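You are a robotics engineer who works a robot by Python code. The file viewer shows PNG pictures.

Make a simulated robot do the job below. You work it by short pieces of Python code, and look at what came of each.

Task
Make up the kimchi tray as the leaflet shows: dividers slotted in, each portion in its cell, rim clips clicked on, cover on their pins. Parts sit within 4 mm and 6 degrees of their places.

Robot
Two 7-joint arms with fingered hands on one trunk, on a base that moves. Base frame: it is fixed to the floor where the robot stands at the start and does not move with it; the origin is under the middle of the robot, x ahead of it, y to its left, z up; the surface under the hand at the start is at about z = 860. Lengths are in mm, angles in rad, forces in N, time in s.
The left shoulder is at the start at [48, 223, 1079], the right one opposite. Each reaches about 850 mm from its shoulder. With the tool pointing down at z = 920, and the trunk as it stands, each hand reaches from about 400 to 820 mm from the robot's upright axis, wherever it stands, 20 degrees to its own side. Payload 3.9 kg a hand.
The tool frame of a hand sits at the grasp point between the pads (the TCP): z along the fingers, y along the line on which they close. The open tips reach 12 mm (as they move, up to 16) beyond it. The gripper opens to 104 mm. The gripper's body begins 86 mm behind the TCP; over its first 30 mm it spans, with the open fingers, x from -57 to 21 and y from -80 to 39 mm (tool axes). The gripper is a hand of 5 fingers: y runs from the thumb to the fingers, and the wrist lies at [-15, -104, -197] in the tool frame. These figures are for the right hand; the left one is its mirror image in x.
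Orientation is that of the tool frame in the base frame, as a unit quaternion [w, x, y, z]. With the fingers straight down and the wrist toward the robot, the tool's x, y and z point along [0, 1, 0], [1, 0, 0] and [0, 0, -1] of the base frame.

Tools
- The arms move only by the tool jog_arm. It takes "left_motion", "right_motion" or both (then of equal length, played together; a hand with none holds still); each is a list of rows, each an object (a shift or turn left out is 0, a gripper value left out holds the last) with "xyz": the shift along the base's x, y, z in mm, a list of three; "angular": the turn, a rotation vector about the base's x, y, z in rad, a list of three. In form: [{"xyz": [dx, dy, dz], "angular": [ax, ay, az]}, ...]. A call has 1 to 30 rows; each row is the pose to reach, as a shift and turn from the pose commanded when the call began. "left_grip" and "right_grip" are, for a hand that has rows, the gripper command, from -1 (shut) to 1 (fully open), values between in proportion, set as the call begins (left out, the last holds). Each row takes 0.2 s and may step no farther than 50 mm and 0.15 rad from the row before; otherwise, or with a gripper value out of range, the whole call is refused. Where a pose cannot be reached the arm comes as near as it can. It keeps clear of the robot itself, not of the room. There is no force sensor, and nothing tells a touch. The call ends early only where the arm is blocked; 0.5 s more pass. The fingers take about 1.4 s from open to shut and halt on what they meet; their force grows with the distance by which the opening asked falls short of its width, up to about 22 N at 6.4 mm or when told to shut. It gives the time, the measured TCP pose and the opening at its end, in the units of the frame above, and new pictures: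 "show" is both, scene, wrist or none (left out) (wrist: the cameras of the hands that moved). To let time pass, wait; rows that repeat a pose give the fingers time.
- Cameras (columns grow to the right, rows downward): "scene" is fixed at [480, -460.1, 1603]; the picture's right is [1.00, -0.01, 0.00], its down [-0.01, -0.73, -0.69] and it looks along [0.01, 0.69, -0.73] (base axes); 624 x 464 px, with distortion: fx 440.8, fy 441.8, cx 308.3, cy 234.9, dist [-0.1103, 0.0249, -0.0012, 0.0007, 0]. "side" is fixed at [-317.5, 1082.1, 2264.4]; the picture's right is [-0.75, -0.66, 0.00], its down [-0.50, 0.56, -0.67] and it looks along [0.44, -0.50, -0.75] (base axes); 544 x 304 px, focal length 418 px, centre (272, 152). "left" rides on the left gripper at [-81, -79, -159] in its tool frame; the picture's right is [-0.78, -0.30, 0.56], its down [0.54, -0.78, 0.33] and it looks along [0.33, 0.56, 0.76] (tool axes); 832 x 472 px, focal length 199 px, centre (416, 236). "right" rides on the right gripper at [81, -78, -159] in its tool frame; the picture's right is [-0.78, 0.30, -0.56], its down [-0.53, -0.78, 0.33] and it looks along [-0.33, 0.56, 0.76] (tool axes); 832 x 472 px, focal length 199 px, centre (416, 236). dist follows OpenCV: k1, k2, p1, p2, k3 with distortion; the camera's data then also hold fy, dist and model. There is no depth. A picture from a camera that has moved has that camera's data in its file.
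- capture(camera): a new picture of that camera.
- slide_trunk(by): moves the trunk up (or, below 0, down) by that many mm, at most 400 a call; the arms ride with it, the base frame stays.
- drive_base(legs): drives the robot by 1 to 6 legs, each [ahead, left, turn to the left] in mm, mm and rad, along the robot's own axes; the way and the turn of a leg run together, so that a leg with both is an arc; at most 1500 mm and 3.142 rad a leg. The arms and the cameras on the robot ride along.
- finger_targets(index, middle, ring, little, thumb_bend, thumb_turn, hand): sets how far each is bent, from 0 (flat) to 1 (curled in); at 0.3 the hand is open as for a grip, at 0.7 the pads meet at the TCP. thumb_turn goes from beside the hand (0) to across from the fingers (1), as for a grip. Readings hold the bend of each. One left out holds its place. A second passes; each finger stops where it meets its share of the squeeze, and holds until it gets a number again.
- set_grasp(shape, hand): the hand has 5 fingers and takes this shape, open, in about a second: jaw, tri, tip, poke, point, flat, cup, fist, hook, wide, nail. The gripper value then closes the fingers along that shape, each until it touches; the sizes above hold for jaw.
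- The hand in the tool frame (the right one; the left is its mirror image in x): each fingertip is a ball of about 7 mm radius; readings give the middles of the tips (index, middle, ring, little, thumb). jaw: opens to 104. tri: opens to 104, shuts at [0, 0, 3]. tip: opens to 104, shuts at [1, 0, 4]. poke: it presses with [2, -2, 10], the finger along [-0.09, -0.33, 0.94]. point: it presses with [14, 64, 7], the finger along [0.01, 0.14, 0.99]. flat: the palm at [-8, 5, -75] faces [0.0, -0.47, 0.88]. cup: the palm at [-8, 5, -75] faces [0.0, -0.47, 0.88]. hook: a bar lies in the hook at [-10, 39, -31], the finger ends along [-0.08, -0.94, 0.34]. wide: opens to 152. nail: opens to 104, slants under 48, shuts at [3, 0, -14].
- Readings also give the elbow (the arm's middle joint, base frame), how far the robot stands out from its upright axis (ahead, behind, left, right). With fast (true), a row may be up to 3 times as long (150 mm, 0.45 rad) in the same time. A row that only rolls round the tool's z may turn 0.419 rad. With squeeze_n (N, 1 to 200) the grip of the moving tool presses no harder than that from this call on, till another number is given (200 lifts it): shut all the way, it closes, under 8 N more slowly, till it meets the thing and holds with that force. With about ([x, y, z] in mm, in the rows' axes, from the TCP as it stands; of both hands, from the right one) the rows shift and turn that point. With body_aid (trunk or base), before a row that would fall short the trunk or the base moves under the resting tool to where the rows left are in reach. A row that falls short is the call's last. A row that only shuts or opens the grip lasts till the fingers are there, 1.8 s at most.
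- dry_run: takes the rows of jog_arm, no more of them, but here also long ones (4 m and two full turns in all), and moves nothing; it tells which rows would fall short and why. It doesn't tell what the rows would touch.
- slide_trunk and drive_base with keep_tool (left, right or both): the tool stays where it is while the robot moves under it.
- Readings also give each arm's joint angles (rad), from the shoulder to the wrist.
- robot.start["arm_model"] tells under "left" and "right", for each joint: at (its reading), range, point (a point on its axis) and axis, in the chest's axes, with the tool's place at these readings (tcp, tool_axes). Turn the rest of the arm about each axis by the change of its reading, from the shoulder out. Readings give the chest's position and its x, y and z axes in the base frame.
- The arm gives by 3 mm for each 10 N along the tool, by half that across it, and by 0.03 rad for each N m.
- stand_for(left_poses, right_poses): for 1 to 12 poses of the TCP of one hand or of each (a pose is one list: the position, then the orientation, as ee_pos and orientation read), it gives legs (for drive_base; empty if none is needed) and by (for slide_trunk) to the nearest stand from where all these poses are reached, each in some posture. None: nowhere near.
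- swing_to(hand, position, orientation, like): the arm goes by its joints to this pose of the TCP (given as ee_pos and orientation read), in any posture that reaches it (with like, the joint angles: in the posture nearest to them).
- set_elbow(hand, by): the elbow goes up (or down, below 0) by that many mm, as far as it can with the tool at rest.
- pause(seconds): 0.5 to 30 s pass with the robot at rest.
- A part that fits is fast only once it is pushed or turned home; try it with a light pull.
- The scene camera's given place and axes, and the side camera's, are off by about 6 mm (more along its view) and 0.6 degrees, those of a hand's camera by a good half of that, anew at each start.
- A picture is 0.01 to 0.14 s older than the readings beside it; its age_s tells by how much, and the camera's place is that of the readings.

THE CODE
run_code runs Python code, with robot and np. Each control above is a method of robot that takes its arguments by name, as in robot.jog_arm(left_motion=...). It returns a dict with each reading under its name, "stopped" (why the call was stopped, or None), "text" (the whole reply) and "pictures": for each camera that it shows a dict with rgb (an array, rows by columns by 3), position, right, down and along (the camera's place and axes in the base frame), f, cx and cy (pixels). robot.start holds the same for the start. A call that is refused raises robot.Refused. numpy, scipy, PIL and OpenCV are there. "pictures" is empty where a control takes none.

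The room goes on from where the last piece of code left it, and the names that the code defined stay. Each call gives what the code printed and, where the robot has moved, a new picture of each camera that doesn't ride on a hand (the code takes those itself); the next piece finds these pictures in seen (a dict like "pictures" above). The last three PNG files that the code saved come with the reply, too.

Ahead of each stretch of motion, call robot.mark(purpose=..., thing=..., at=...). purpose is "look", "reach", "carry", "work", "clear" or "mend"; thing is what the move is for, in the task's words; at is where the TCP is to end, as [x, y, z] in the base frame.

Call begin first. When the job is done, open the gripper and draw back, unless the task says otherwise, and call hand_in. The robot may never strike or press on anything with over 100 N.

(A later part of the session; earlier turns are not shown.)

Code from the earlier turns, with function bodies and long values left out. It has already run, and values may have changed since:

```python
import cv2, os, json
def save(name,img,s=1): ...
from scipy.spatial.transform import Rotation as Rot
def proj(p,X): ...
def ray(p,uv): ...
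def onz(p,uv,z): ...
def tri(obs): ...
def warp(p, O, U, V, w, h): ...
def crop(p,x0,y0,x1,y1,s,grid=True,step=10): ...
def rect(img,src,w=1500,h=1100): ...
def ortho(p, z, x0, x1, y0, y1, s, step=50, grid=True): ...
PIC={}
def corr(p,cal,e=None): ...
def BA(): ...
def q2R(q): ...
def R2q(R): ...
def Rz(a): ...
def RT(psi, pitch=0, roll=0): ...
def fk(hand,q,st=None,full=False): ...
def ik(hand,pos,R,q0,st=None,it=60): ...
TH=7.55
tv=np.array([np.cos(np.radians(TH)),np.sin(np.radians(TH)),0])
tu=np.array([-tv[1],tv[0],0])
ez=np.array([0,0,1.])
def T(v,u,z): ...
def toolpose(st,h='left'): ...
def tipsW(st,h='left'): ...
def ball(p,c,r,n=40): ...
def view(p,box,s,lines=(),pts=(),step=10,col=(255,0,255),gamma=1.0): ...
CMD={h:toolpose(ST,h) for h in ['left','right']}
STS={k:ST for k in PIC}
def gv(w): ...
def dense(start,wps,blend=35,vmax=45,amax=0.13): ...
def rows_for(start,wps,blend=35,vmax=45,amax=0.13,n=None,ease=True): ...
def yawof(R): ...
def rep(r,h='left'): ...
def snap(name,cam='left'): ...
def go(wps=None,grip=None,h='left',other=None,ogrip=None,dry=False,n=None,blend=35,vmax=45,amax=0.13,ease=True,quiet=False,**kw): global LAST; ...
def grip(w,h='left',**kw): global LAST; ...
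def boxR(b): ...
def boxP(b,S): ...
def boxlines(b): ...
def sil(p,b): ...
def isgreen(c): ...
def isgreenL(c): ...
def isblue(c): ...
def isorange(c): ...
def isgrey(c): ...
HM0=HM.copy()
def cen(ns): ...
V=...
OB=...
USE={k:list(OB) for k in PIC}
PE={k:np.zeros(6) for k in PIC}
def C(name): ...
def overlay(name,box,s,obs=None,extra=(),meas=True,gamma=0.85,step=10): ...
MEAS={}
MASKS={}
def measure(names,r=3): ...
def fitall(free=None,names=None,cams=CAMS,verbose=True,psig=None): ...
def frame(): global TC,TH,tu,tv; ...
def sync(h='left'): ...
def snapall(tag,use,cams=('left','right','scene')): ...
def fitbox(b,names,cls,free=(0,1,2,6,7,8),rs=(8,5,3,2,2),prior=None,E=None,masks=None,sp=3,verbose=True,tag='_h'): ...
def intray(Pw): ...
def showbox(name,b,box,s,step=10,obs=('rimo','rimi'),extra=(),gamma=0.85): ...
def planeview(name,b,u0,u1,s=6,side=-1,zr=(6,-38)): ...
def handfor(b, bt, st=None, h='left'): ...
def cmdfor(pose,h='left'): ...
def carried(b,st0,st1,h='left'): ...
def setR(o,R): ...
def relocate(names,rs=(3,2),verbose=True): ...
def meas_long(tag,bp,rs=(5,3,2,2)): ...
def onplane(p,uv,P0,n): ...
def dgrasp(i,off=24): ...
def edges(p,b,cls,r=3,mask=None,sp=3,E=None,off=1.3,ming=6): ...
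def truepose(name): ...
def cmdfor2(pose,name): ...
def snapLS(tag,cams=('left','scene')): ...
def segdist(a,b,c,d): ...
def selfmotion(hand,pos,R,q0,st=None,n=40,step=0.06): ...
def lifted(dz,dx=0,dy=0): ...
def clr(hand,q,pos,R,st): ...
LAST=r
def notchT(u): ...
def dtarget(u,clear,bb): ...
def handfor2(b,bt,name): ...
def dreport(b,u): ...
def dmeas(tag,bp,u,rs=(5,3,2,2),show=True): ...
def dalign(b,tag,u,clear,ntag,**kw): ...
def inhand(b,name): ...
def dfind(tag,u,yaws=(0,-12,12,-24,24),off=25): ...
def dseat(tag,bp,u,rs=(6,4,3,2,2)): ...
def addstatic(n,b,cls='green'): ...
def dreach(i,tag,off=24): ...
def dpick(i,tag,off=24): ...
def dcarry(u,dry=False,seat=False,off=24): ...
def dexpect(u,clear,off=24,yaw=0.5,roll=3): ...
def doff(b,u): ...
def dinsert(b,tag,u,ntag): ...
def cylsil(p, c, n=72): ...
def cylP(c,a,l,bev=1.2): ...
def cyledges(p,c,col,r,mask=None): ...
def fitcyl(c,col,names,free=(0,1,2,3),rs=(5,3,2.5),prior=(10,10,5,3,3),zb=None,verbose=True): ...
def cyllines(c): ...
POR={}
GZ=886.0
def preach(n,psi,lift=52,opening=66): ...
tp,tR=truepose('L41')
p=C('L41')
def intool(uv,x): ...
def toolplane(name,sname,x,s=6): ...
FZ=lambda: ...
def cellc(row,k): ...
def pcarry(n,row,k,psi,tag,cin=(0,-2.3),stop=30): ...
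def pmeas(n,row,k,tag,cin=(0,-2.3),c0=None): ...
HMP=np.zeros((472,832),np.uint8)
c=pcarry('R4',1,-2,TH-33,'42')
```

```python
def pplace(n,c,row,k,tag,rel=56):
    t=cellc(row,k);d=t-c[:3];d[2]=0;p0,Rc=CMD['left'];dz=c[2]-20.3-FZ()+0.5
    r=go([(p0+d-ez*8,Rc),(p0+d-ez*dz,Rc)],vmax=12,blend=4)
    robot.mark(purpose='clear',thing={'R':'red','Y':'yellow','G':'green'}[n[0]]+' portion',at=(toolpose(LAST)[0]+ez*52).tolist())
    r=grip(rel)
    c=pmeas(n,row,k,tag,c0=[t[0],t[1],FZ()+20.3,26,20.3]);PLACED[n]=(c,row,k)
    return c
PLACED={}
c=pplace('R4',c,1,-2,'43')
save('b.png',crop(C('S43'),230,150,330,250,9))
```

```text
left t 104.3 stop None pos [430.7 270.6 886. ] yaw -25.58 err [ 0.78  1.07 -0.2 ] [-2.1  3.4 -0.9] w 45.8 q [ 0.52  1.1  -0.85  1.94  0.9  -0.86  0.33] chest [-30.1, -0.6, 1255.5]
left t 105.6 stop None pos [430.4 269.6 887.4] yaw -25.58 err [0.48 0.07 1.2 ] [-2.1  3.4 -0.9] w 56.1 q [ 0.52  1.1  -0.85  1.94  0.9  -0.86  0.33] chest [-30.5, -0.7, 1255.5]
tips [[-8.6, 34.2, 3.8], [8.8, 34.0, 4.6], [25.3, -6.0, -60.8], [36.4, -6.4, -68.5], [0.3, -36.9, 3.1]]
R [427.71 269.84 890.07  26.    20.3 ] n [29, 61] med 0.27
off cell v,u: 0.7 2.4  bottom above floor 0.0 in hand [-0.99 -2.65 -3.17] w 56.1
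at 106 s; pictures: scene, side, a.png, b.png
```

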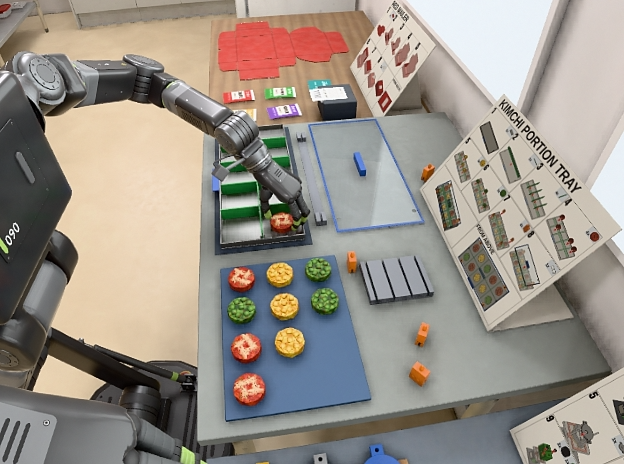

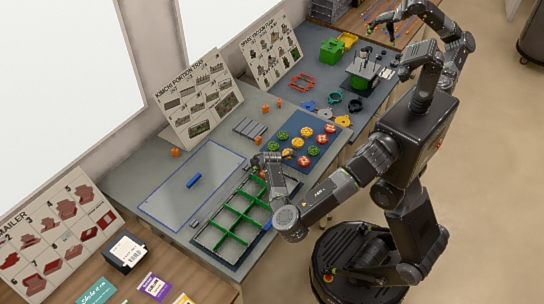

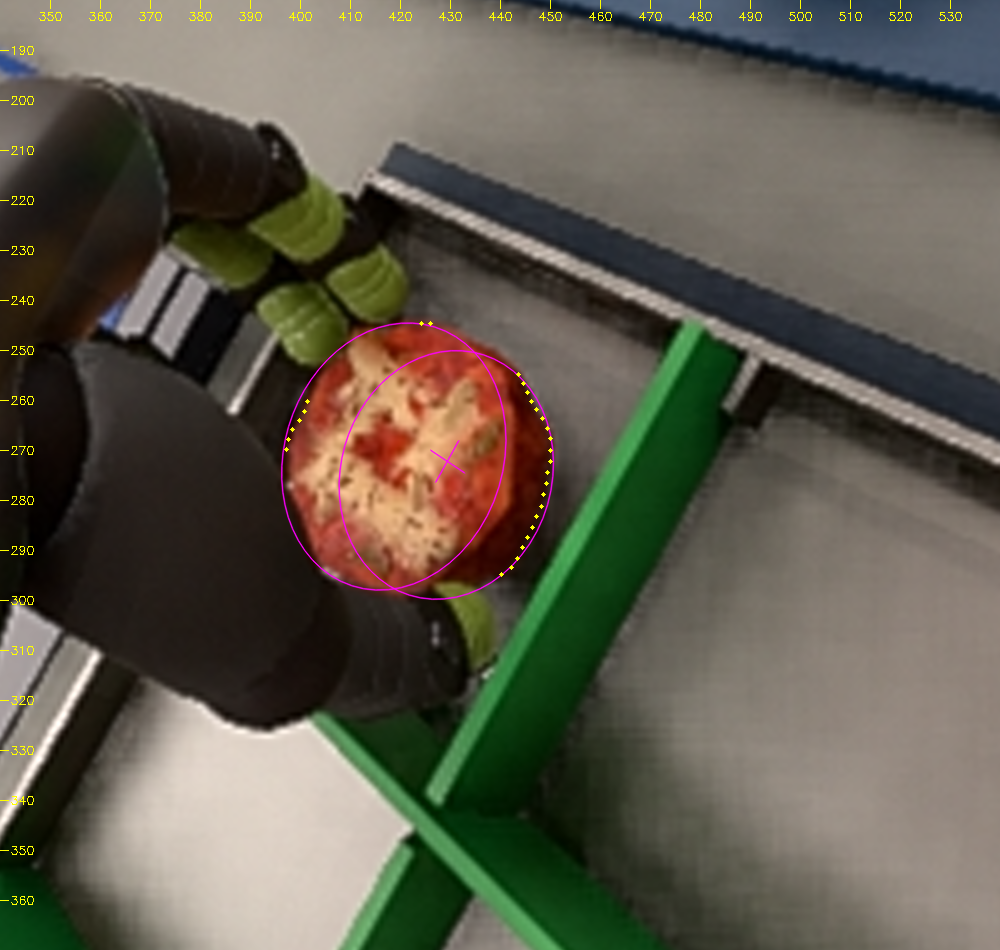

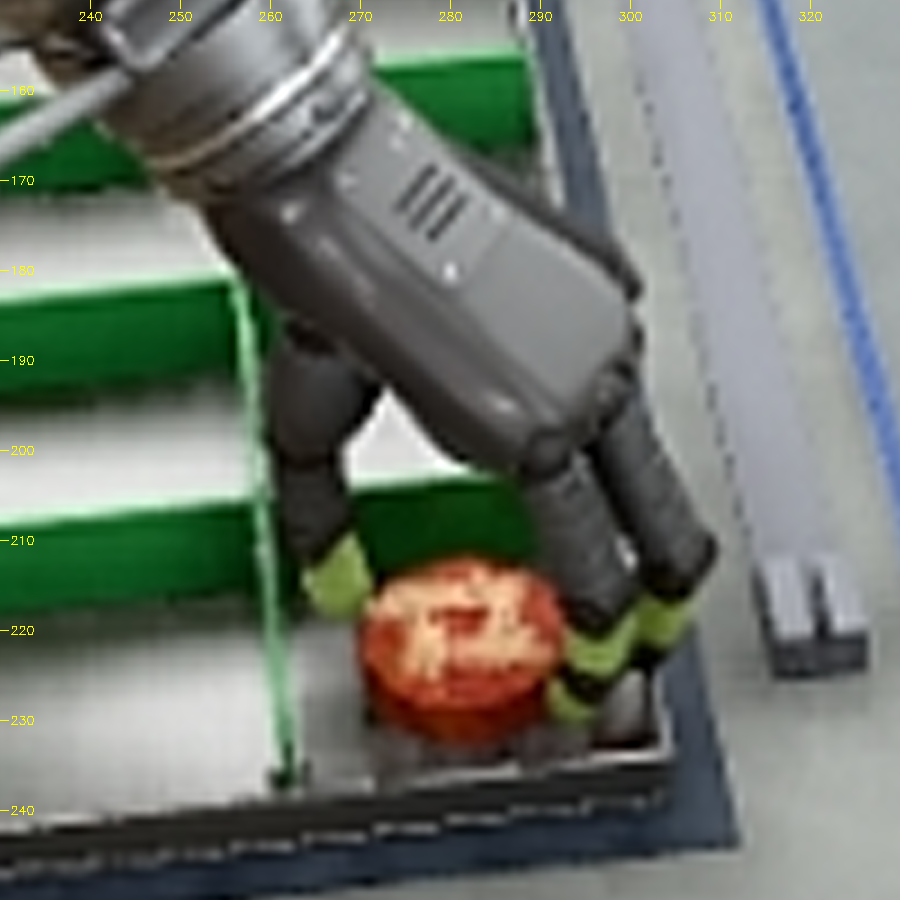

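```python
def cellc(row,k): return T(row*46.8,k*89.8,FZ())
robot.mark(purpose='carry',thing='red portion',at=(toolpose(LAST)[0]-2.4*tu).tolist())
r=grip(0)
c=pmeas('R4',1,-2,'44',c0=c)
def pshift(n,c,row,k,tag,gain=1.0):
    d=(cellc(row,k)-c[:3])*gain;d[2]=0;p0,Rc=CMD['left']
    r=go([(p0+d,Rc)])
    return pmeas(n,row,k,tag,c0=np.r_[c[:3]+d,26,20.3])
c=pshift('R4',c,1,-2,'45',0.9)
```

```text
left t 106.5 stop None pos [429.3 270.2 886.9] yaw -25.58 err [-0.62  0.67  0.7 ] [-2.1  3.4 -0.9] w 47.8 q [ 0.52  1.1  -0.85  1.94  0.89 -0.86  0.33] chest [-30.2, -0.6, 1255.5]
tips [[-9.2, 31.1, 4.5], [8.9, 29.9, 4.2], [24.8, -6.6, -56.7], [35.9, -8.1, -63.6], [-0.8, -33.4, 2.7]]
R [428.56 269.62 889.64  26.    20.3 ] n [28, 58] med 0.28
off cell v,u: 1.5 2.3  bottom above floor -0.4 in hand [-1.98  0.54 -0.36] w 47.8
left t 107.2 stop None pos [429.1 266.8 886.4] yaw -25.58 err [ 0.26 -0.52  0.2 ] [-2.1  3.4 -0.9] w 46.7 q [ 0.52  1.1  -0.85  1.95  0.89 -0.86  0.34] chest [-30.2, -0.6, 1255.5]
R [428.14 268.01 889.39  26.    20.3 ] n [28, 58] med 0.27
off cell v,u: 0.9 0.7  bottom above floor -0.7 in hand [ 0.25 -1.43 -1.43] w 46.7
at 107 s; pictures: scene, side, a.png
```

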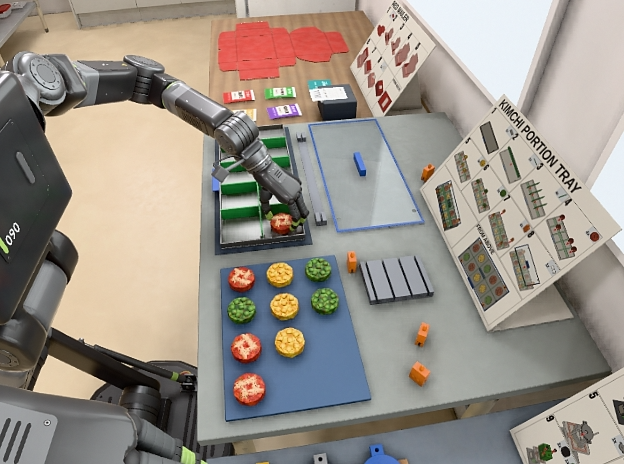

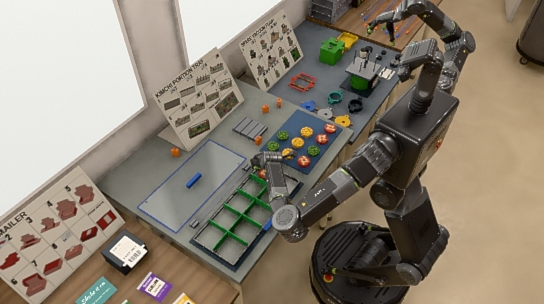

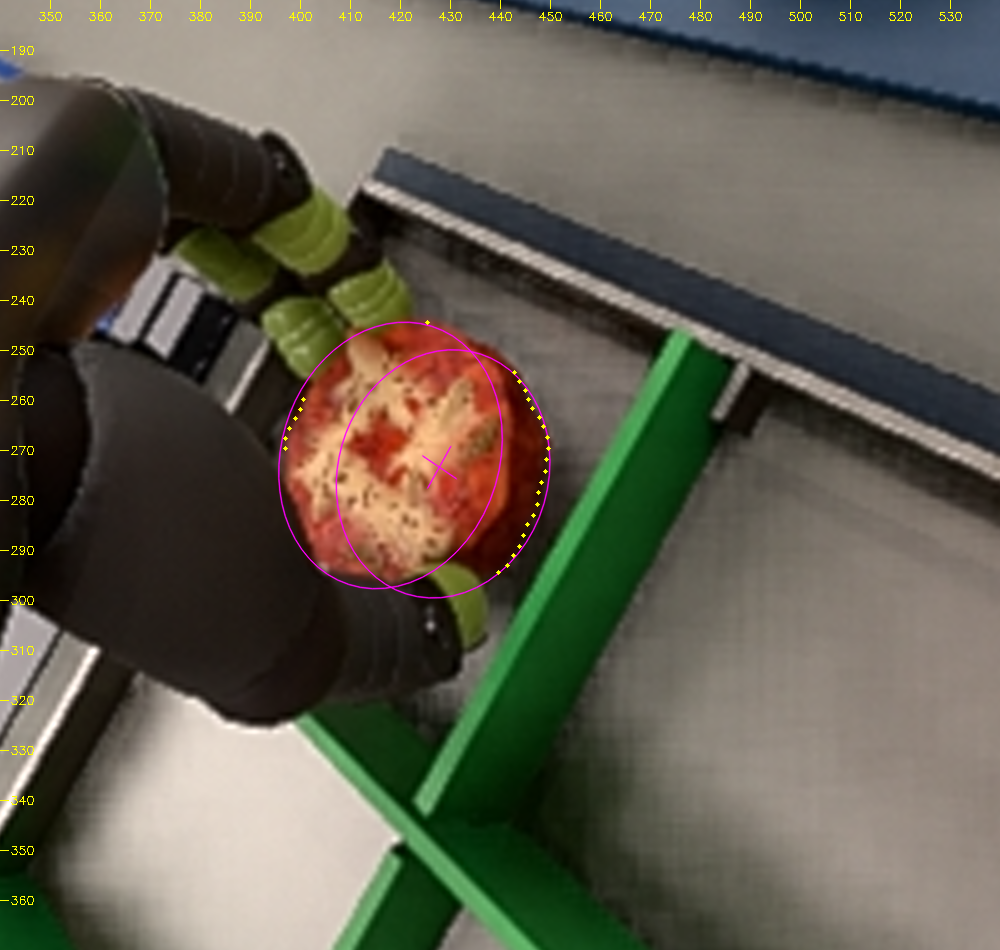

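```python
# nominal camera mount from all readings, so that a picture alone gives the tool's pose
ms=[];rs=[]
for k,(cam,p) in PIC.items():
    if cam=='left':
        tp,tR=toolpose(STS[k]);q=corr(p,np.zeros(6));ms.append(tR.T@(p['position']-tp));rs.append(tR.T@np.stack([q['right'],q['down'],q['along']],1))
MP=np.median(ms,0);MR=Rot.from_matrix(rs).mean().as_matrix();print(MP,np.std(ms,0))
def truepose(name):
    q=corr(PIC[name][1],np.zeros(6));Rc=np.stack([q['right'],q['down'],q['along']],1);e=PE[name]
    R=Rot.from_rotvec(e[3:]).as_matrix()@Rc@MR.T
    return q['position']+e[:3]-R@MP,R
NAME={'R':'red portion','Y':'yellow portion','G':'green portion'}
def prelease(n,c,row,k,tag,rel=56):
    robot.mark(purpose='clear',thing=NAME[n[0]],at=(toolpose(LAST)[0]+ez*52).tolist())
    r=grip(rel)
    c=pmeas(n,row,k,tag,c0=c);PLACED[n]=(c,row,k);return c
def pfetch(n,psi,lift=55,opening=66,cy=-1.5):
    c=POR[n];R=RT(psi);g=np.array([c[0],c[1],GZ])-cy*R[:,1];p0,Rc=CMD['left']
    wl=[(p0+ez*lift,Rc),(g+ez*lift,R),(g+ez*32,R)]
    d=robot.dry_run(left_motion=rows_for(CMD['left'],wl+[(g,R)],20))
    if 'every row is in reach' not in d['text']: print(d['text']);return False
    robot.mark(purpose='reach',thing=NAME[n[0]],at=g.tolist())
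    r=go(wl,blend=20)
    if r['stopped']: return False
    e=toolpose(r)[0]-CMD['left'][0]
    r=go([(g-0.5*e,R)],grip=opening,vmax=15)
    if r['stopped']: return False
    r=grip(0,squeeze_n=8)
    return 42<r['left_gripper_width']<56
def pdown(n,c,row,k,tag,gain=0.7):
    t=cellc(row,k);d=(t-c[:3])*gain;d[2]=0;p0,Rc=CMD['left'];dz=c[2]-20.3-FZ()-0.3
    r=go([(p0+d-ez*8,Rc),(p0+d-ez*dz,Rc)],vmax=12,blend=4)
    return pmeas(n,row,k,tag,c0=[c[0]+d[0],c[1]+d[1],FZ()+20.3,26,20.3])
def perr(c,row,k): return np.linalg.norm((c[:3]-cellc(row,k))[:2])
c=prelease('R4',c,1,-2,'46')
if pfetch('R3',TH-40):
    c=pcarry('R3',1,-1,TH-33,'47',cin=(-0.5,-1.8))
```

```text
[ -81.9   -78.61 -159.53] [0.81 0.87 1.01]
left t 108.5 stop None pos [428.8 266.6 886.4] yaw -25.58 err [-0.04 -0.72  0.2 ] [-2.1  3.4 -0.9] w 55.7 q [ 0.52  1.1  -0.85  1.95  0.89 -0.86  0.34] chest [-30.3, -0.7, 1255.5]
tips [[-9.0, 34.4, 4.3], [8.4, 34.5, 4.0], [24.1, -7.6, -59.6], [36.5, -6.3, -64.4], [-0.2, -37.5, 2.5]]
R [427.93 267.88 889.38  26.    20.3 ] n [28, 59] med 0.26
off cell v,u: 0.7 0.6  bottom above floor -0.7 in hand [-0.39 -1.2  -2.7 ] w 55.7
left t 111.8 stop None pos [ 380.  -134.1  918. ] yaw -32.77 err [-1.45 -2.07  0.  ] [ 3.5  1.9 -4.3] w 56.3 q [ 0.78  0.05 -1.23  1.78  0.32 -1.48  0.8 ] chest [-29.4, -3.2, 1255.5]
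left t 113.1 stop None pos [ 382.7 -131.4  884.5] yaw -32.77 err [ 0.52 -0.41 -1.5 ] [ 3.5  1.9 -4.3] w 66.2 q [ 0.74  0.07 -1.25  1.72  0.28 -1.39  0.79] chest [-29.3, -2.9, 1255.5]
left t 114.5 stop None pos [ 383.  -131.3  884.7] yaw -32.77 err [ 0.82 -0.31 -1.3 ] [ 3.5  1.9 -4.3] w 46.5 q [ 0.74  0.07 -1.25  1.72  0.28 -1.39  0.79] chest [-29.4, -2.9, 1255.5]
tips [[-8.4, 30.9, 3.5], [8.9, 30.2, 3.9], [24.7, -6.9, -57.8], [35.8, -8.1, -65.0], [0.1, -33.8, 3.3]]
left t 117.9 stop None pos [416.8 358.7 916.7] yaw -25.83 err [-0.72  2.82  0.35] [ 1.7  1.1 -5.3] w 45.1 q [ 0.47  1.35 -0.78  1.9   1.23 -0.71  0.07] chest [-29.3, 0.8, 1256.2]
R [414.58 355.72 921.91  26.    20.3 ] n [30, 59] med 0.53
off cell v,u: -1.2 -0.3  bottom above floor 31.8 in hand [-2.57 -0.59 -5.09] w 45.1
at 118 s; pictures: scene, side, a.png
```

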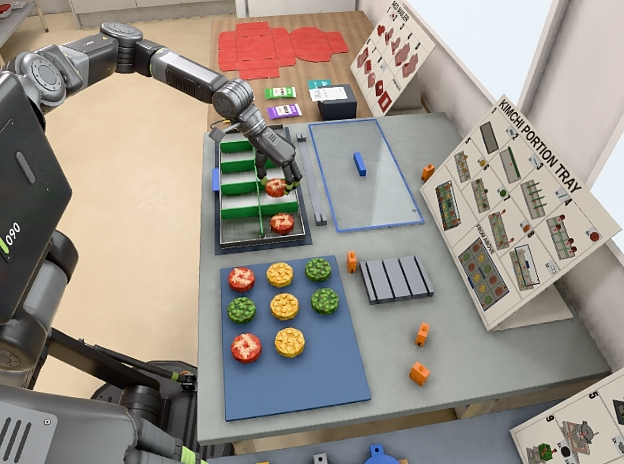

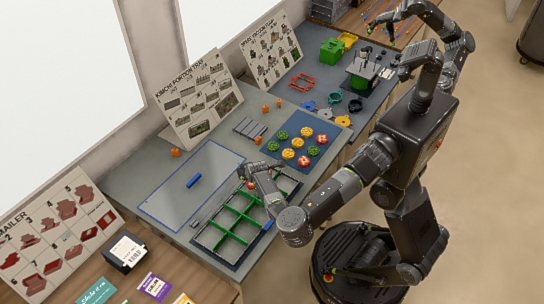

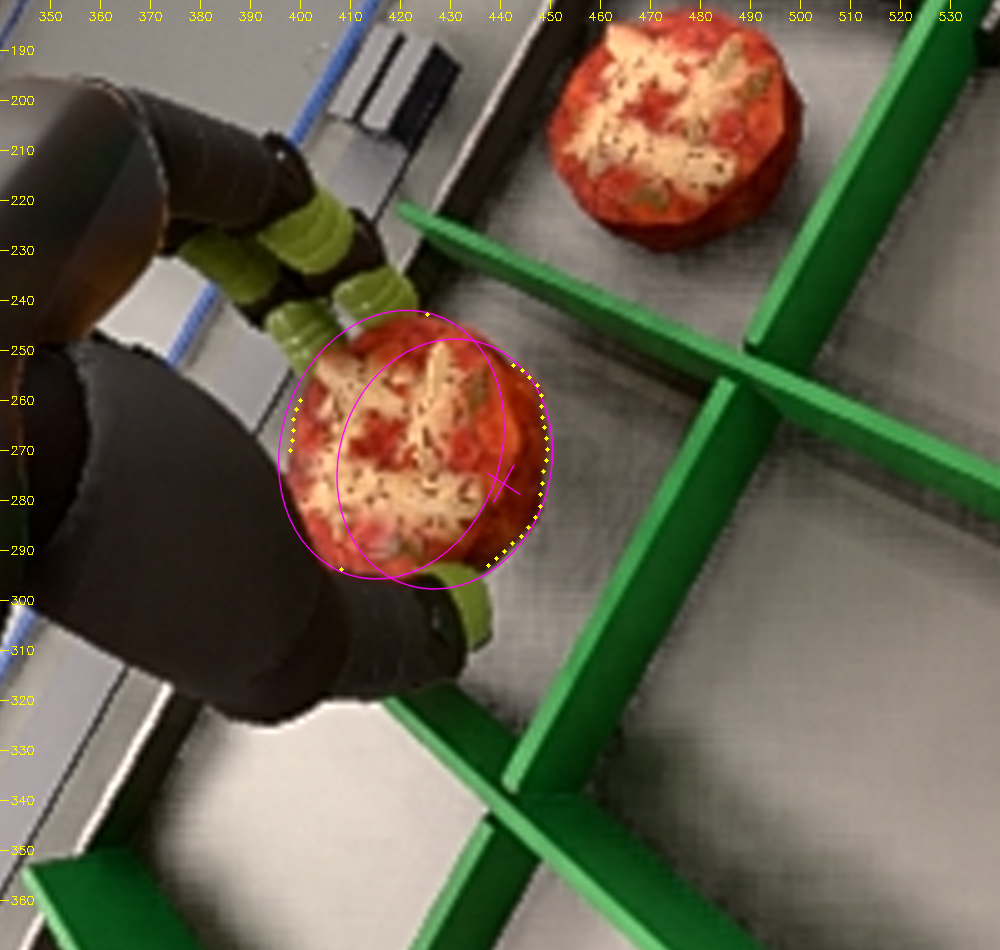

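```python
TAG=[48]
def nt():
    TAG[0]+=1;return str(TAG[0])
def pset(n,c,row,k,rel=56):
    c=pdown(n,c,row,k,nt())
    if perr(c,row,k)>1.9: c=pshift(n,c,row,k,nt(),0.85)
    if perr(c,row,k)>2.5: print('NOT RELEASED');return None
    return prelease(n,c,row,k,nt(),rel)
def checkdiv(tag):
    for n,u in dict(x1=134.7,x2=44.9,x3=-44.9,x4=-134.7).items():
        if n not in OB: continue
        bb=fitbox(OB[n][0](V),['L'+tag,'S'+tag],'green',free=(0,1,6,8),rs=(4,2,2),prior=[.7,.7,1,1,1,1,5,1,3],verbose=False)
        print(n,'yaw %.1f lean %.1f'%(bb[6]-TH+90,bb[8]),'u %.1f'%(intray(boxP(bb,[0,0,0]))[1]-u),len(MEAS[('L'+tag,'_h')][0]),end=' | ')
    print()
c=pset('R3',c,1,-1)
if c is not None:
    checkdiv(str(TAG[0]))
    if pfetch('R2',TH-40):
        c=pcarry('R2',1,2,TH-33,nt(),cin=(-0.5,-1.5))
        checkdiv(str(TAG[0]))
```

```text
left t 119.1 stop None pos [417.1 356.8 885.1] yaw -25.83 err [-1.19  0.59  0.3 ] [ 1.7  1.1 -5.3] w 45.6 q [ 0.43  1.3  -0.81  1.85  1.18 -0.66  0.06] chest [-29.4, 0.8, 1256.2]
R [414.84 354.84 890.09  26.    20.3 ] n [26, 36] med 0.28
off cell v,u: -1.0 -1.2  bottom above floor 0.0 in hand [-2.23 -0.94 -5.02] w 45.6
left t 120.2 stop None pos [416.9 356.8 885.6] yaw -25.83 err [-1.39  0.59  0.8 ] [ 1.7  1.1 -5.3] w 55.4 q [ 0.43  1.3  -0.81  1.86  1.18 -0.66  0.07] chest [-29.7, 0.8, 1256.2]
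tips [[-8.2, 34.3, 3.6], [8.8, 34.2, 3.3], [24.5, -6.7, -61.5], [36.5, -8.0, -66.5], [-0.3, -36.2, 3.3]]
R [414.56 354.7  889.84  26.    20.3 ] n [26, 36] med 0.22
off cell v,u: -1.3 -1.3  bottom above floor -0.2 in hand [-2.43 -0.88 -4.53] w 55.4
x1 yaw -0.6 lean -1.0 u -1.0 30 | x2 yaw -0.1 lean -2.3 u -0.8 74 | x3 yaw -0.1 lean -0.0 u -0.5 113 | x4 yaw -0.1 lean 2.8 u 0.6 143 | 
left t 123.3 stop None pos [371.3 -52.2 917.5] yaw -32.87 err [ 0.41  0.85 -0.5 ] [ 1.8  1.  -6. ] w 56.1 q [ 0.71  0.28 -1.16  2.    0.37 -1.48  0.74] chest [-30.2, -1.8, 1256.3]
left t 124.5 stop None pos [370.1 -53.  886.2] yaw -32.87 err [-0.59  0.47 -0.05] [ 1.8  1.  -6. ] w 65.5 q [ 0.66  0.29 -1.18  1.95  0.31 -1.4   0.74] chest [-30.2, -2.1, 1256.3]
left t 125.8 stop None pos [370.3 -52.9 886.6] yaw -32.87 err [-0.39  0.57  0.35] [ 1.8  1.  -6. ] w 47.4 q [ 0.68  0.3  -1.2   1.95  0.32 -1.39  0.76] chest [-28.6, -2.6, 1255.9]
tips [[-9.5, 30.6, 4.3], [9.6, 29.2, 4.4], [25.0, -6.9, -55.7], [35.9, -7.6, -61.1], [-0.8, -34.0, 2.6]]
left t 130.9 stop None pos [382.1 624.1 916.2] yaw -25.73 err [-0.1   0.98 -0.15] [ 3.8 -2.3 -3.6] w 46.0 q [ 0.44  1.47 -0.81  1.11  2.3  -0.86 -1.21] chest [-29.3, 0.9, 1255.3]
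R [379.89 622.46 920.98  26.    20.3 ] n [28, 46] med 0.49
off cell v,u: -0.9 -0.7  bottom above floor 30.9 in hand [-0.72 -1.66 -4.27] w 46.0
x1 yaw -0.6 lean -0.8 u -0.8 139 | x2 yaw -0.0 lean -1.8 u -0.8 151 | x3 yaw 0.1 lean 0.3 u 0.3 176 | x4 yaw 0.0 lean 3.3 u 0.4 86 |
at 131 s; pictures: scene, side, a.png
```

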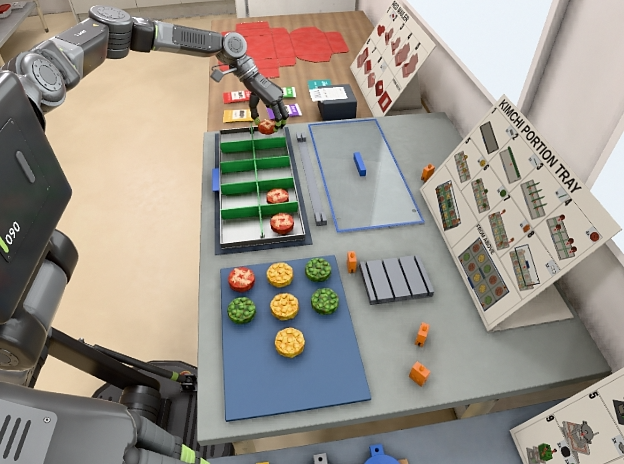

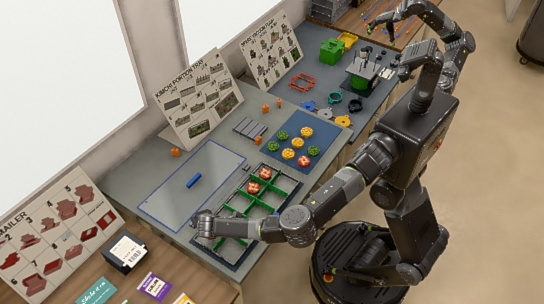

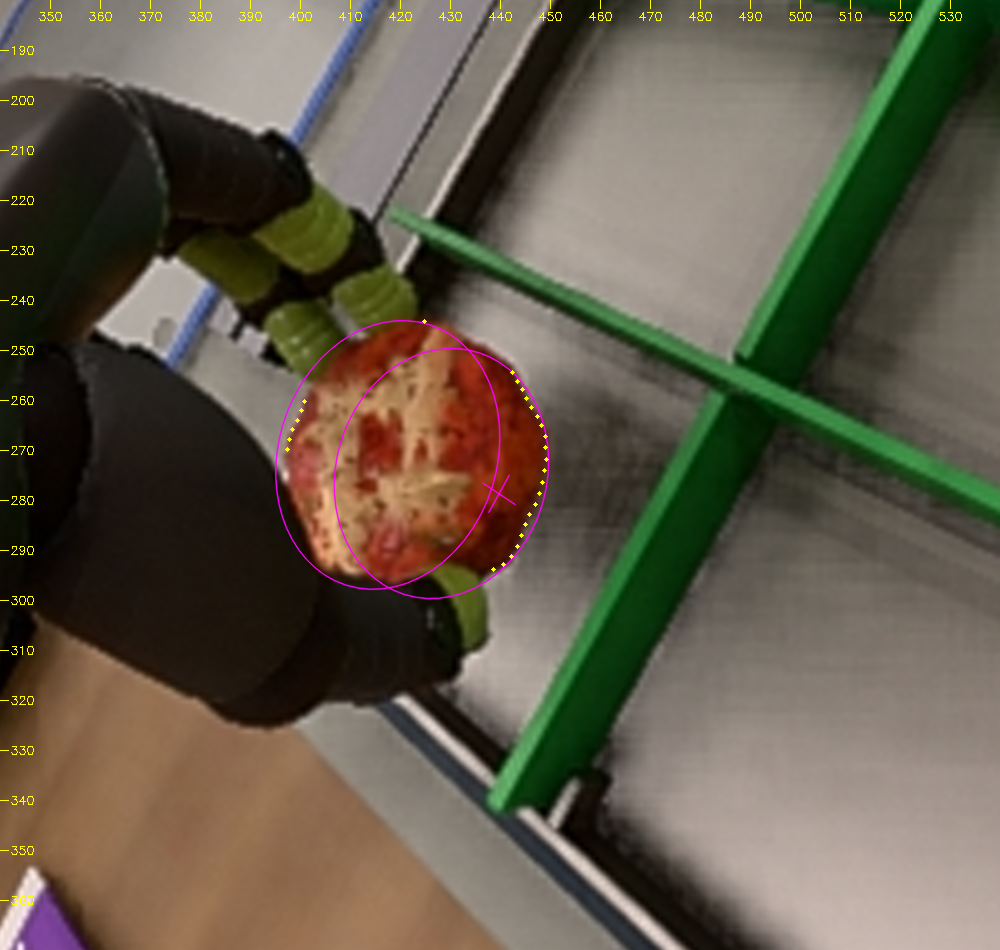

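```python
c=pset('R2',c,1,2)
if c is not None:
    checkdiv(str(TAG[0]))
    n='R1';R=RT(TH-42);g=np.array([POR[n][0],POR[n][1],GZ])+1.0*R[:,1];p0,Rc=CMD['left']
    wl=[(p0+ez*55,Rc),(g+ez*55,R),(g+ez*40,R)]
    d=go(wl+[(g,R)],dry=True,blend=20)
    if 'every row is in reach' in d['text']:
        robot.mark(purpose='reach',thing='red portion',at=g.tolist())
        r=go(wl,blend=20)
        r=robot.set_grasp(shape='tip',hand='left');LAST=r;print(r['left_fingertips'],r['left_gripper_width'])
        t=nt();snapLS(t);save('b.png',crop(C('L'+t),300,160,560,380,5))
```

```text
left t 132.1 stop None pos [381.4 623.4 886. ] yaw -25.73 err [-1.32 -0.31  0.27] [-5.1 -3.2 -3.6] w 46.0 q [ 0.42  1.4  -0.8   1.04  2.31 -0.86 -1.27] chest [-29.3, 0.9, 1255.4]
R [380.08 623.15 888.85  26.    20.3 ] n [27, 33] med 0.23
off cell v,u: -0.6 -0.1  bottom above floor -1.2 in hand [-0.58 -1.42 -2.62] w 46.0
left t 133.6 stop None pos [381.2 623.7 886.1] yaw -25.73 err [-1.52 -0.01  0.37] [-3.4 -2.1 -3.6] w 56.0 q [ 0.42  1.41 -0.8   1.04  2.31 -0.86 -1.27] chest [-29.3, 0.9, 1255.3]
tips [[-7.7, 34.6, 4.2], [9.3, 34.7, 3.8], [24.5, -6.5, -56.6], [37.2, -6.9, -65.3], [0.1, -35.6, 3.0]]
R [379.94 623.35 888.85  26.    20.3 ] n [26, 33] med 0.23
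off cell v,u: -0.7 0.1  bottom above floor -1.2 in hand [-0.64 -1.31 -2.51] w 56.0
x1 yaw -0.4 lean -0.1 u -0.5 130 | x2 yaw -0.0 lean -1.7 u -0.8 176 | x3 yaw 0.1 lean 0.3 u 0.4 203 | x4 yaw 0.4 lean 2.2 u -0.1 14 | 
16 rows: every row is in reach
left fingertips at the last pose, as now bent (base frame): [[373.0, 79.0, 882.0], [383.0, 93.0, 882.0], [357.0, 130.0, 943.0], [364.0, 140.0, 951.0], [319.0, 126.0, 883.0]]
left t 137.6 stop None pos [348.9 105.1 924.1] yaw -34.56 err [ 0.01 -0.23 -1.9 ] [ 0.  -0.  -0.7] w 56.0 q [ 0.57  0.8  -0.96  2.29  0.58 -1.28  0.6 ] chest [-29.3, 0.2, 1258.2]
[[0.5, 58.0, 2.3], [8.6, -4.0, -42.9], [25.3, -7.0, -56.4], [35.8, -7.7, -62.4], [0.9, -59.1, 1.3]] 89.6
at 140 s; pictures: scene, side, a.png, b.png
```

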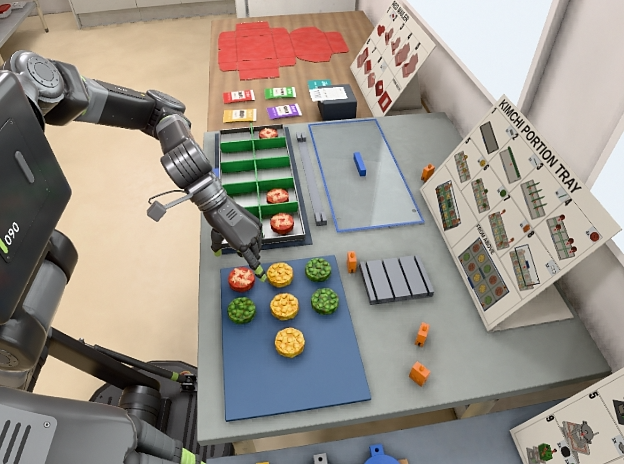

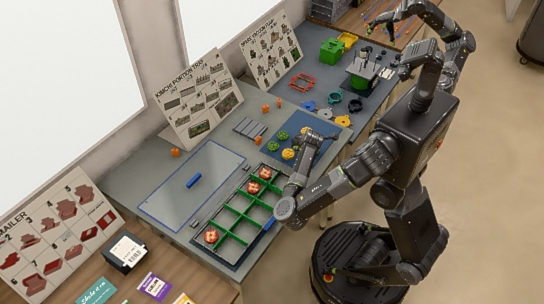

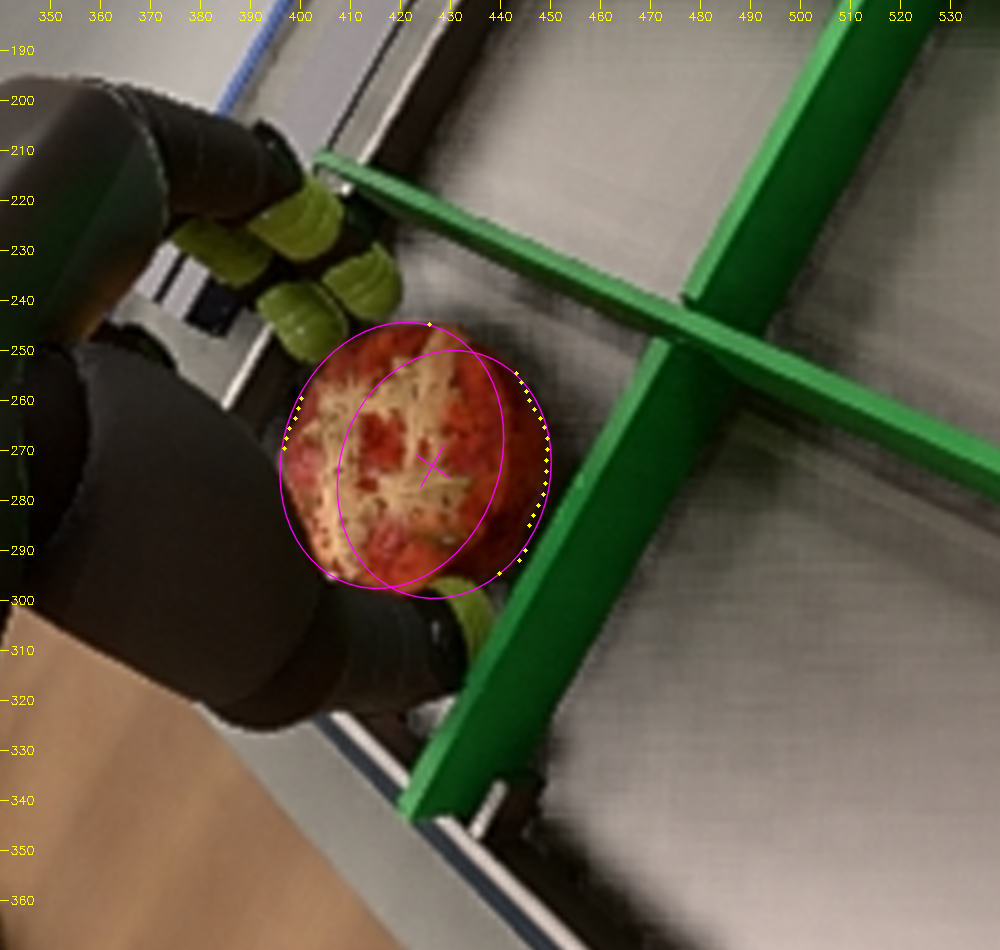

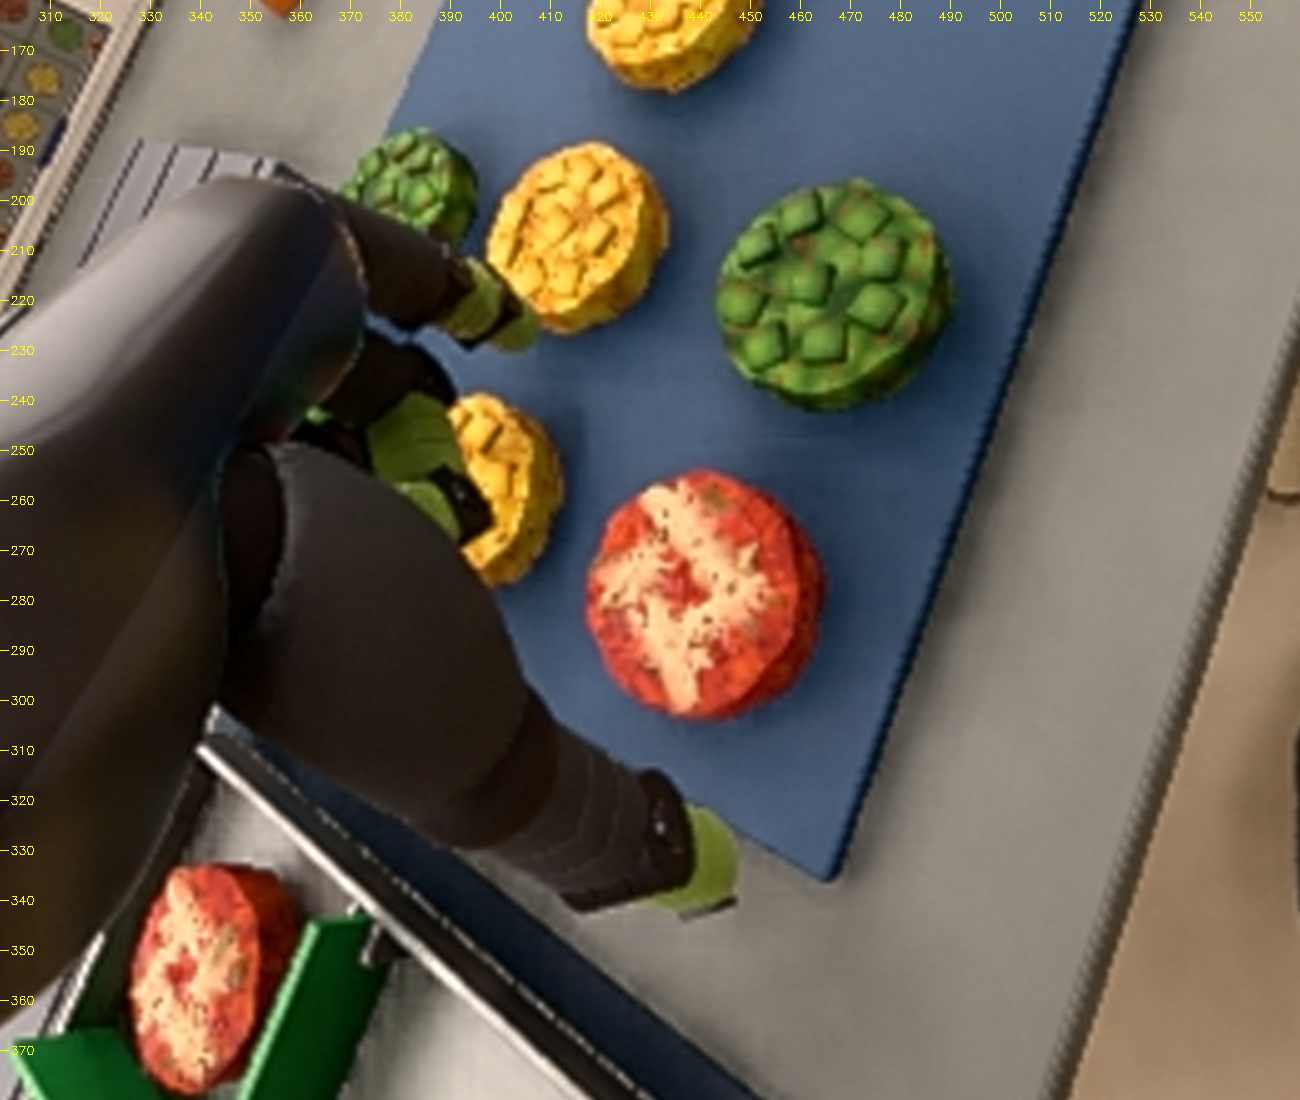

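```python
def pgrip(n,tag,opening=66):
    MASKS['L'+tag]=HM0 if LAST['left_gripper_width']>70 else HMP
    relocate(['L'+tag],(4,2),verbose=False)
    c=fitcyl(POR[n],n[0],['L'+tag],free=(0,1),prior=(1,1,1,1,1),rs=(4,2.5))
    c=(c+POR[n])/2
    tp,tR=truepose('L'+tag);g=np.array([c[0],c[1],GZ])-0.6*tR[:,0]+1.0*tR[:,1]
    p0,Rc=CMD['left'];e=tp-p0;print('err',e)
    r=go([(g-0.6*e,Rc)],grip=opening,vmax=15)
    if r['stopped']: return False
    r=grip(0,squeeze_n=8)
    return 42<r['left_gripper_width']<58
if pgrip('R1',t):
    t=nt();snapLS(t);MASKS['L'+t]=HMP;relocate(['L'+t],(4,2),verbose=False)
    c=fitcyl(POR['R1'],'R',['L'+t,'S'+t],free=(0,1),prior=(3,3,1,1,1));tp,tR=truepose('L'+t);cin=(tR.T@(c[:3]-tp));print(cin)
    save('b.png',view(C('L'+t),(340,180,540,370),5,cyllines(c)))
    c=pcarry('R1',-1,1,TH-42,nt(),cin=cin[:2])
```

```text
R [348.12 105.87 889.45  26.49  20.04] n [34] med 0.25
err [ 0.93  0.03 -0.38]
left t 143.0 stop None pos [347.6 106.  885.6] yaw -34.46 err [-0.42  1.2  -0.62] [ 2.7 -0.8  1.1] w 61.0 q [ 0.49  0.79 -1.    2.22  0.49 -1.18  0.59] chest [-29.5, 0.2, 1258.2]
left t 144.5 stop None pos [347.7 106.  885.7] yaw -34.46 err [-0.32  1.2  -0.52] [ 2.7 -0.8  1.1] w 47.4 q [ 0.49  0.79 -1.    2.22  0.49 -1.18  0.59] chest [-29.4, 0.2, 1258.2]
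tips [[0.0, 30.8, 5.1], [8.7, -4.5, -52.3], [25.0, -6.1, -60.2], [36.1, -7.2, -66.3], [0.0, -33.6, 3.1]]
R [348.03 106.43 889.45  26.49  20.04] n [25, 46] med 0.46
[ 1.37 -0.64 -3.12]
left t 148.2 stop None pos [298.3 520.6 915.9] yaw -34.46 err [-0.96 -0.01 -0.45] [ 1.9 -3.5  1.1] w 47.4 q [ 0.7   1.78 -1.35  1.69  2.51 -0.55 -1.34] chest [-29.8, 1.9, 1256.7]
R [298.16 520.88 920.37  26.    20.3 ] n [25, 60] med 0.46
off cell v,u: -1.5 -1.0  bottom above floor 30.3 in hand [ 0.58 -0.68 -4.03] w 47.4
at 148 s; pictures: scene, side, b.png, a.png
```

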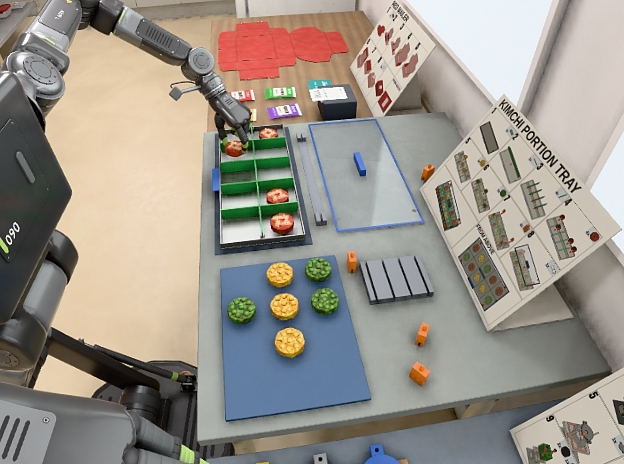

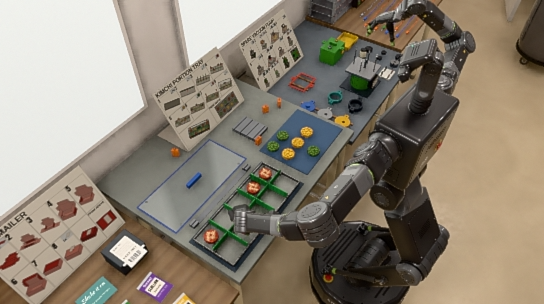

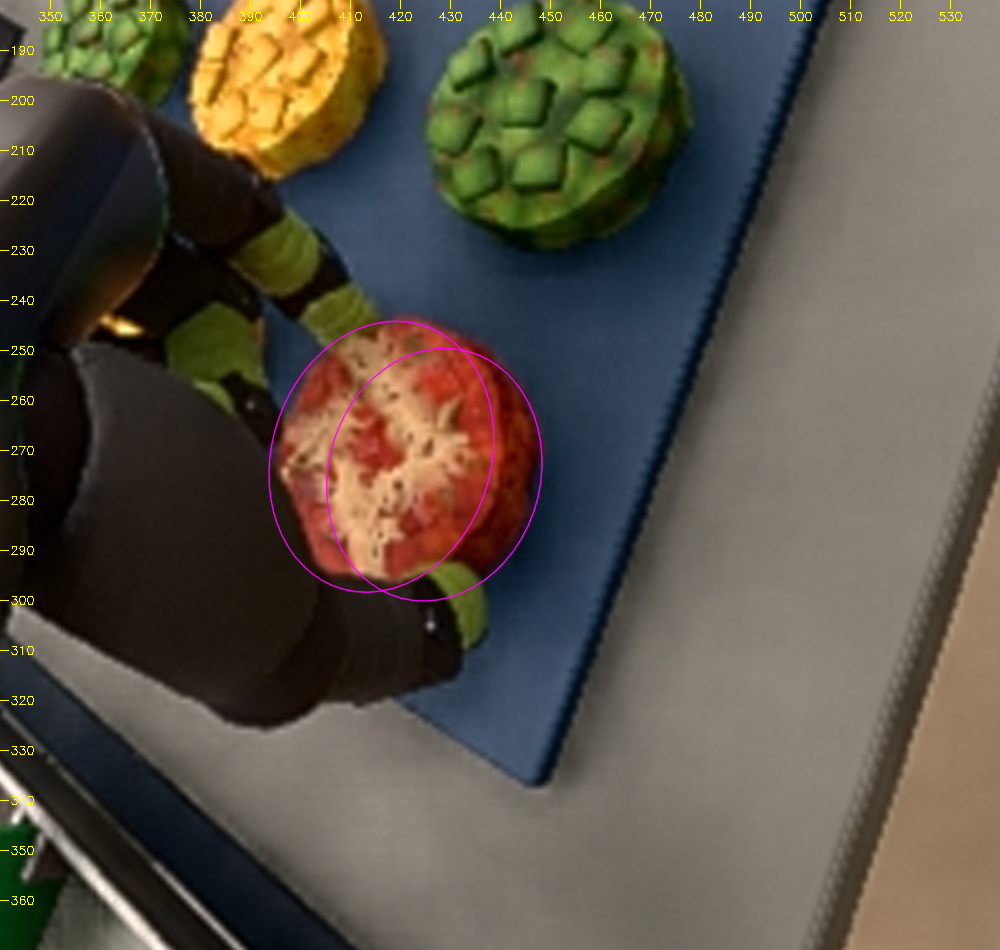

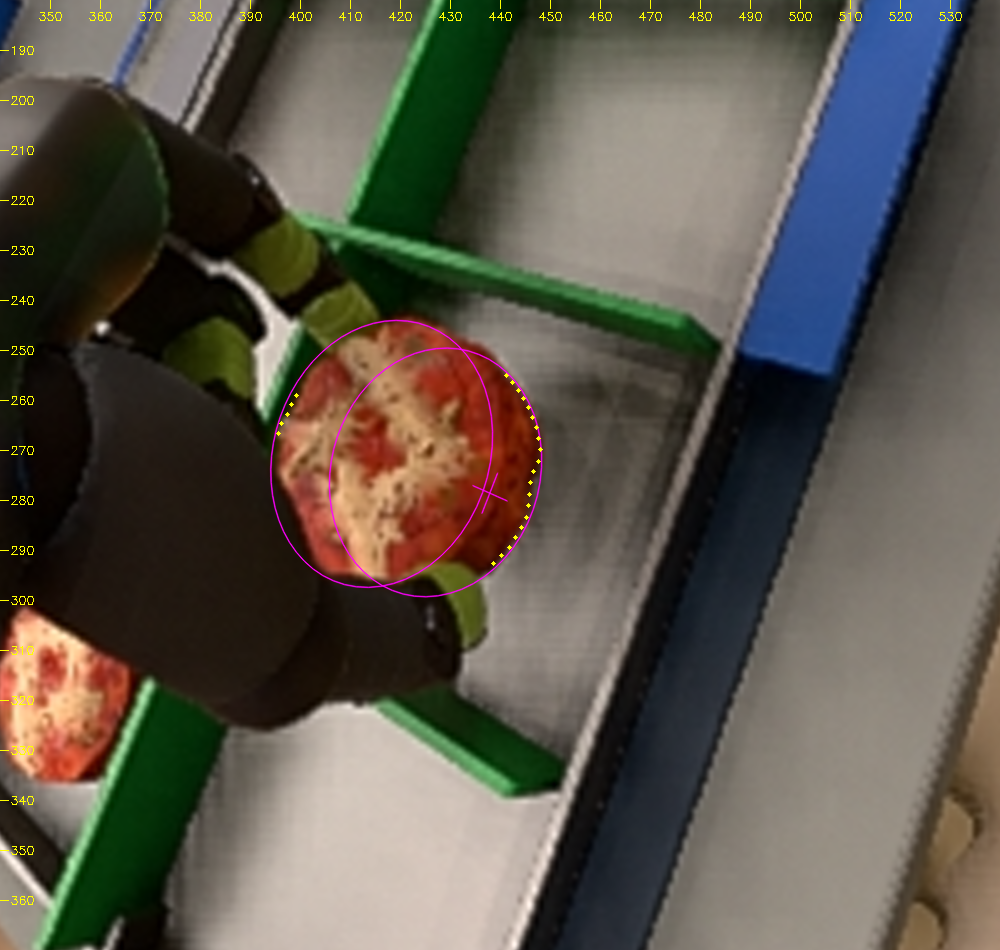

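```python
c=pset('R1',c,-1,1,rel=58)
checkdiv(str(TAG[0]))
```

```text
left t 149.3 stop None pos [301.2 522.  886.3] yaw -34.56 err [ 1.    0.54 -0.04] [ 1.9 -3.5 -0.7] w 47.4 q [ 0.7   1.72 -1.41  1.64  2.56 -0.52 -1.42] chest [-29.8, 2.0, 1256.6]
R [300.42 521.88 890.51  26.    20.3 ] n [26, 33] med 0.27
off cell v,u: 0.9 -0.3  bottom above floor 0.4 in hand [ 0.42 -0.34 -3.17] w 47.4
left t 150.8 stop None pos [300.9 522.  886.8] yaw -34.31 err [0.7  0.54 0.46] [ 0.9 -1.8  3.8] w 57.9 q [ 0.7   1.72 -1.4   1.64  2.56 -0.52 -1.42] chest [-29.9, 1.8, 1256.6]
tips [[0.2, 36.8, 4.1], [8.9, -4.5, -47.9], [25.6, -6.4, -57.1], [35.9, -7.5, -63.5], [0.4, -37.8, 3.0]]
R [300.16 521.65 888.9   26.    20.3 ] n [27, 33] med 0.23
off cell v,u: 0.6 -0.5  bottom above floor -1.2 in hand [ 0.24 -0.13 -1.11] w 57.9
x1 yaw -0.3 lean -0.0 u -0.4 15 | x2 yaw -0.2 lean -2.3 u -1.0 36 | x3 yaw -0.2 lean 0.2 u 0.1 76 | x4 yaw -0.4 lean 2.6 u 1.1 81 |
at 151 s; pictures: scene, side, a.png
```

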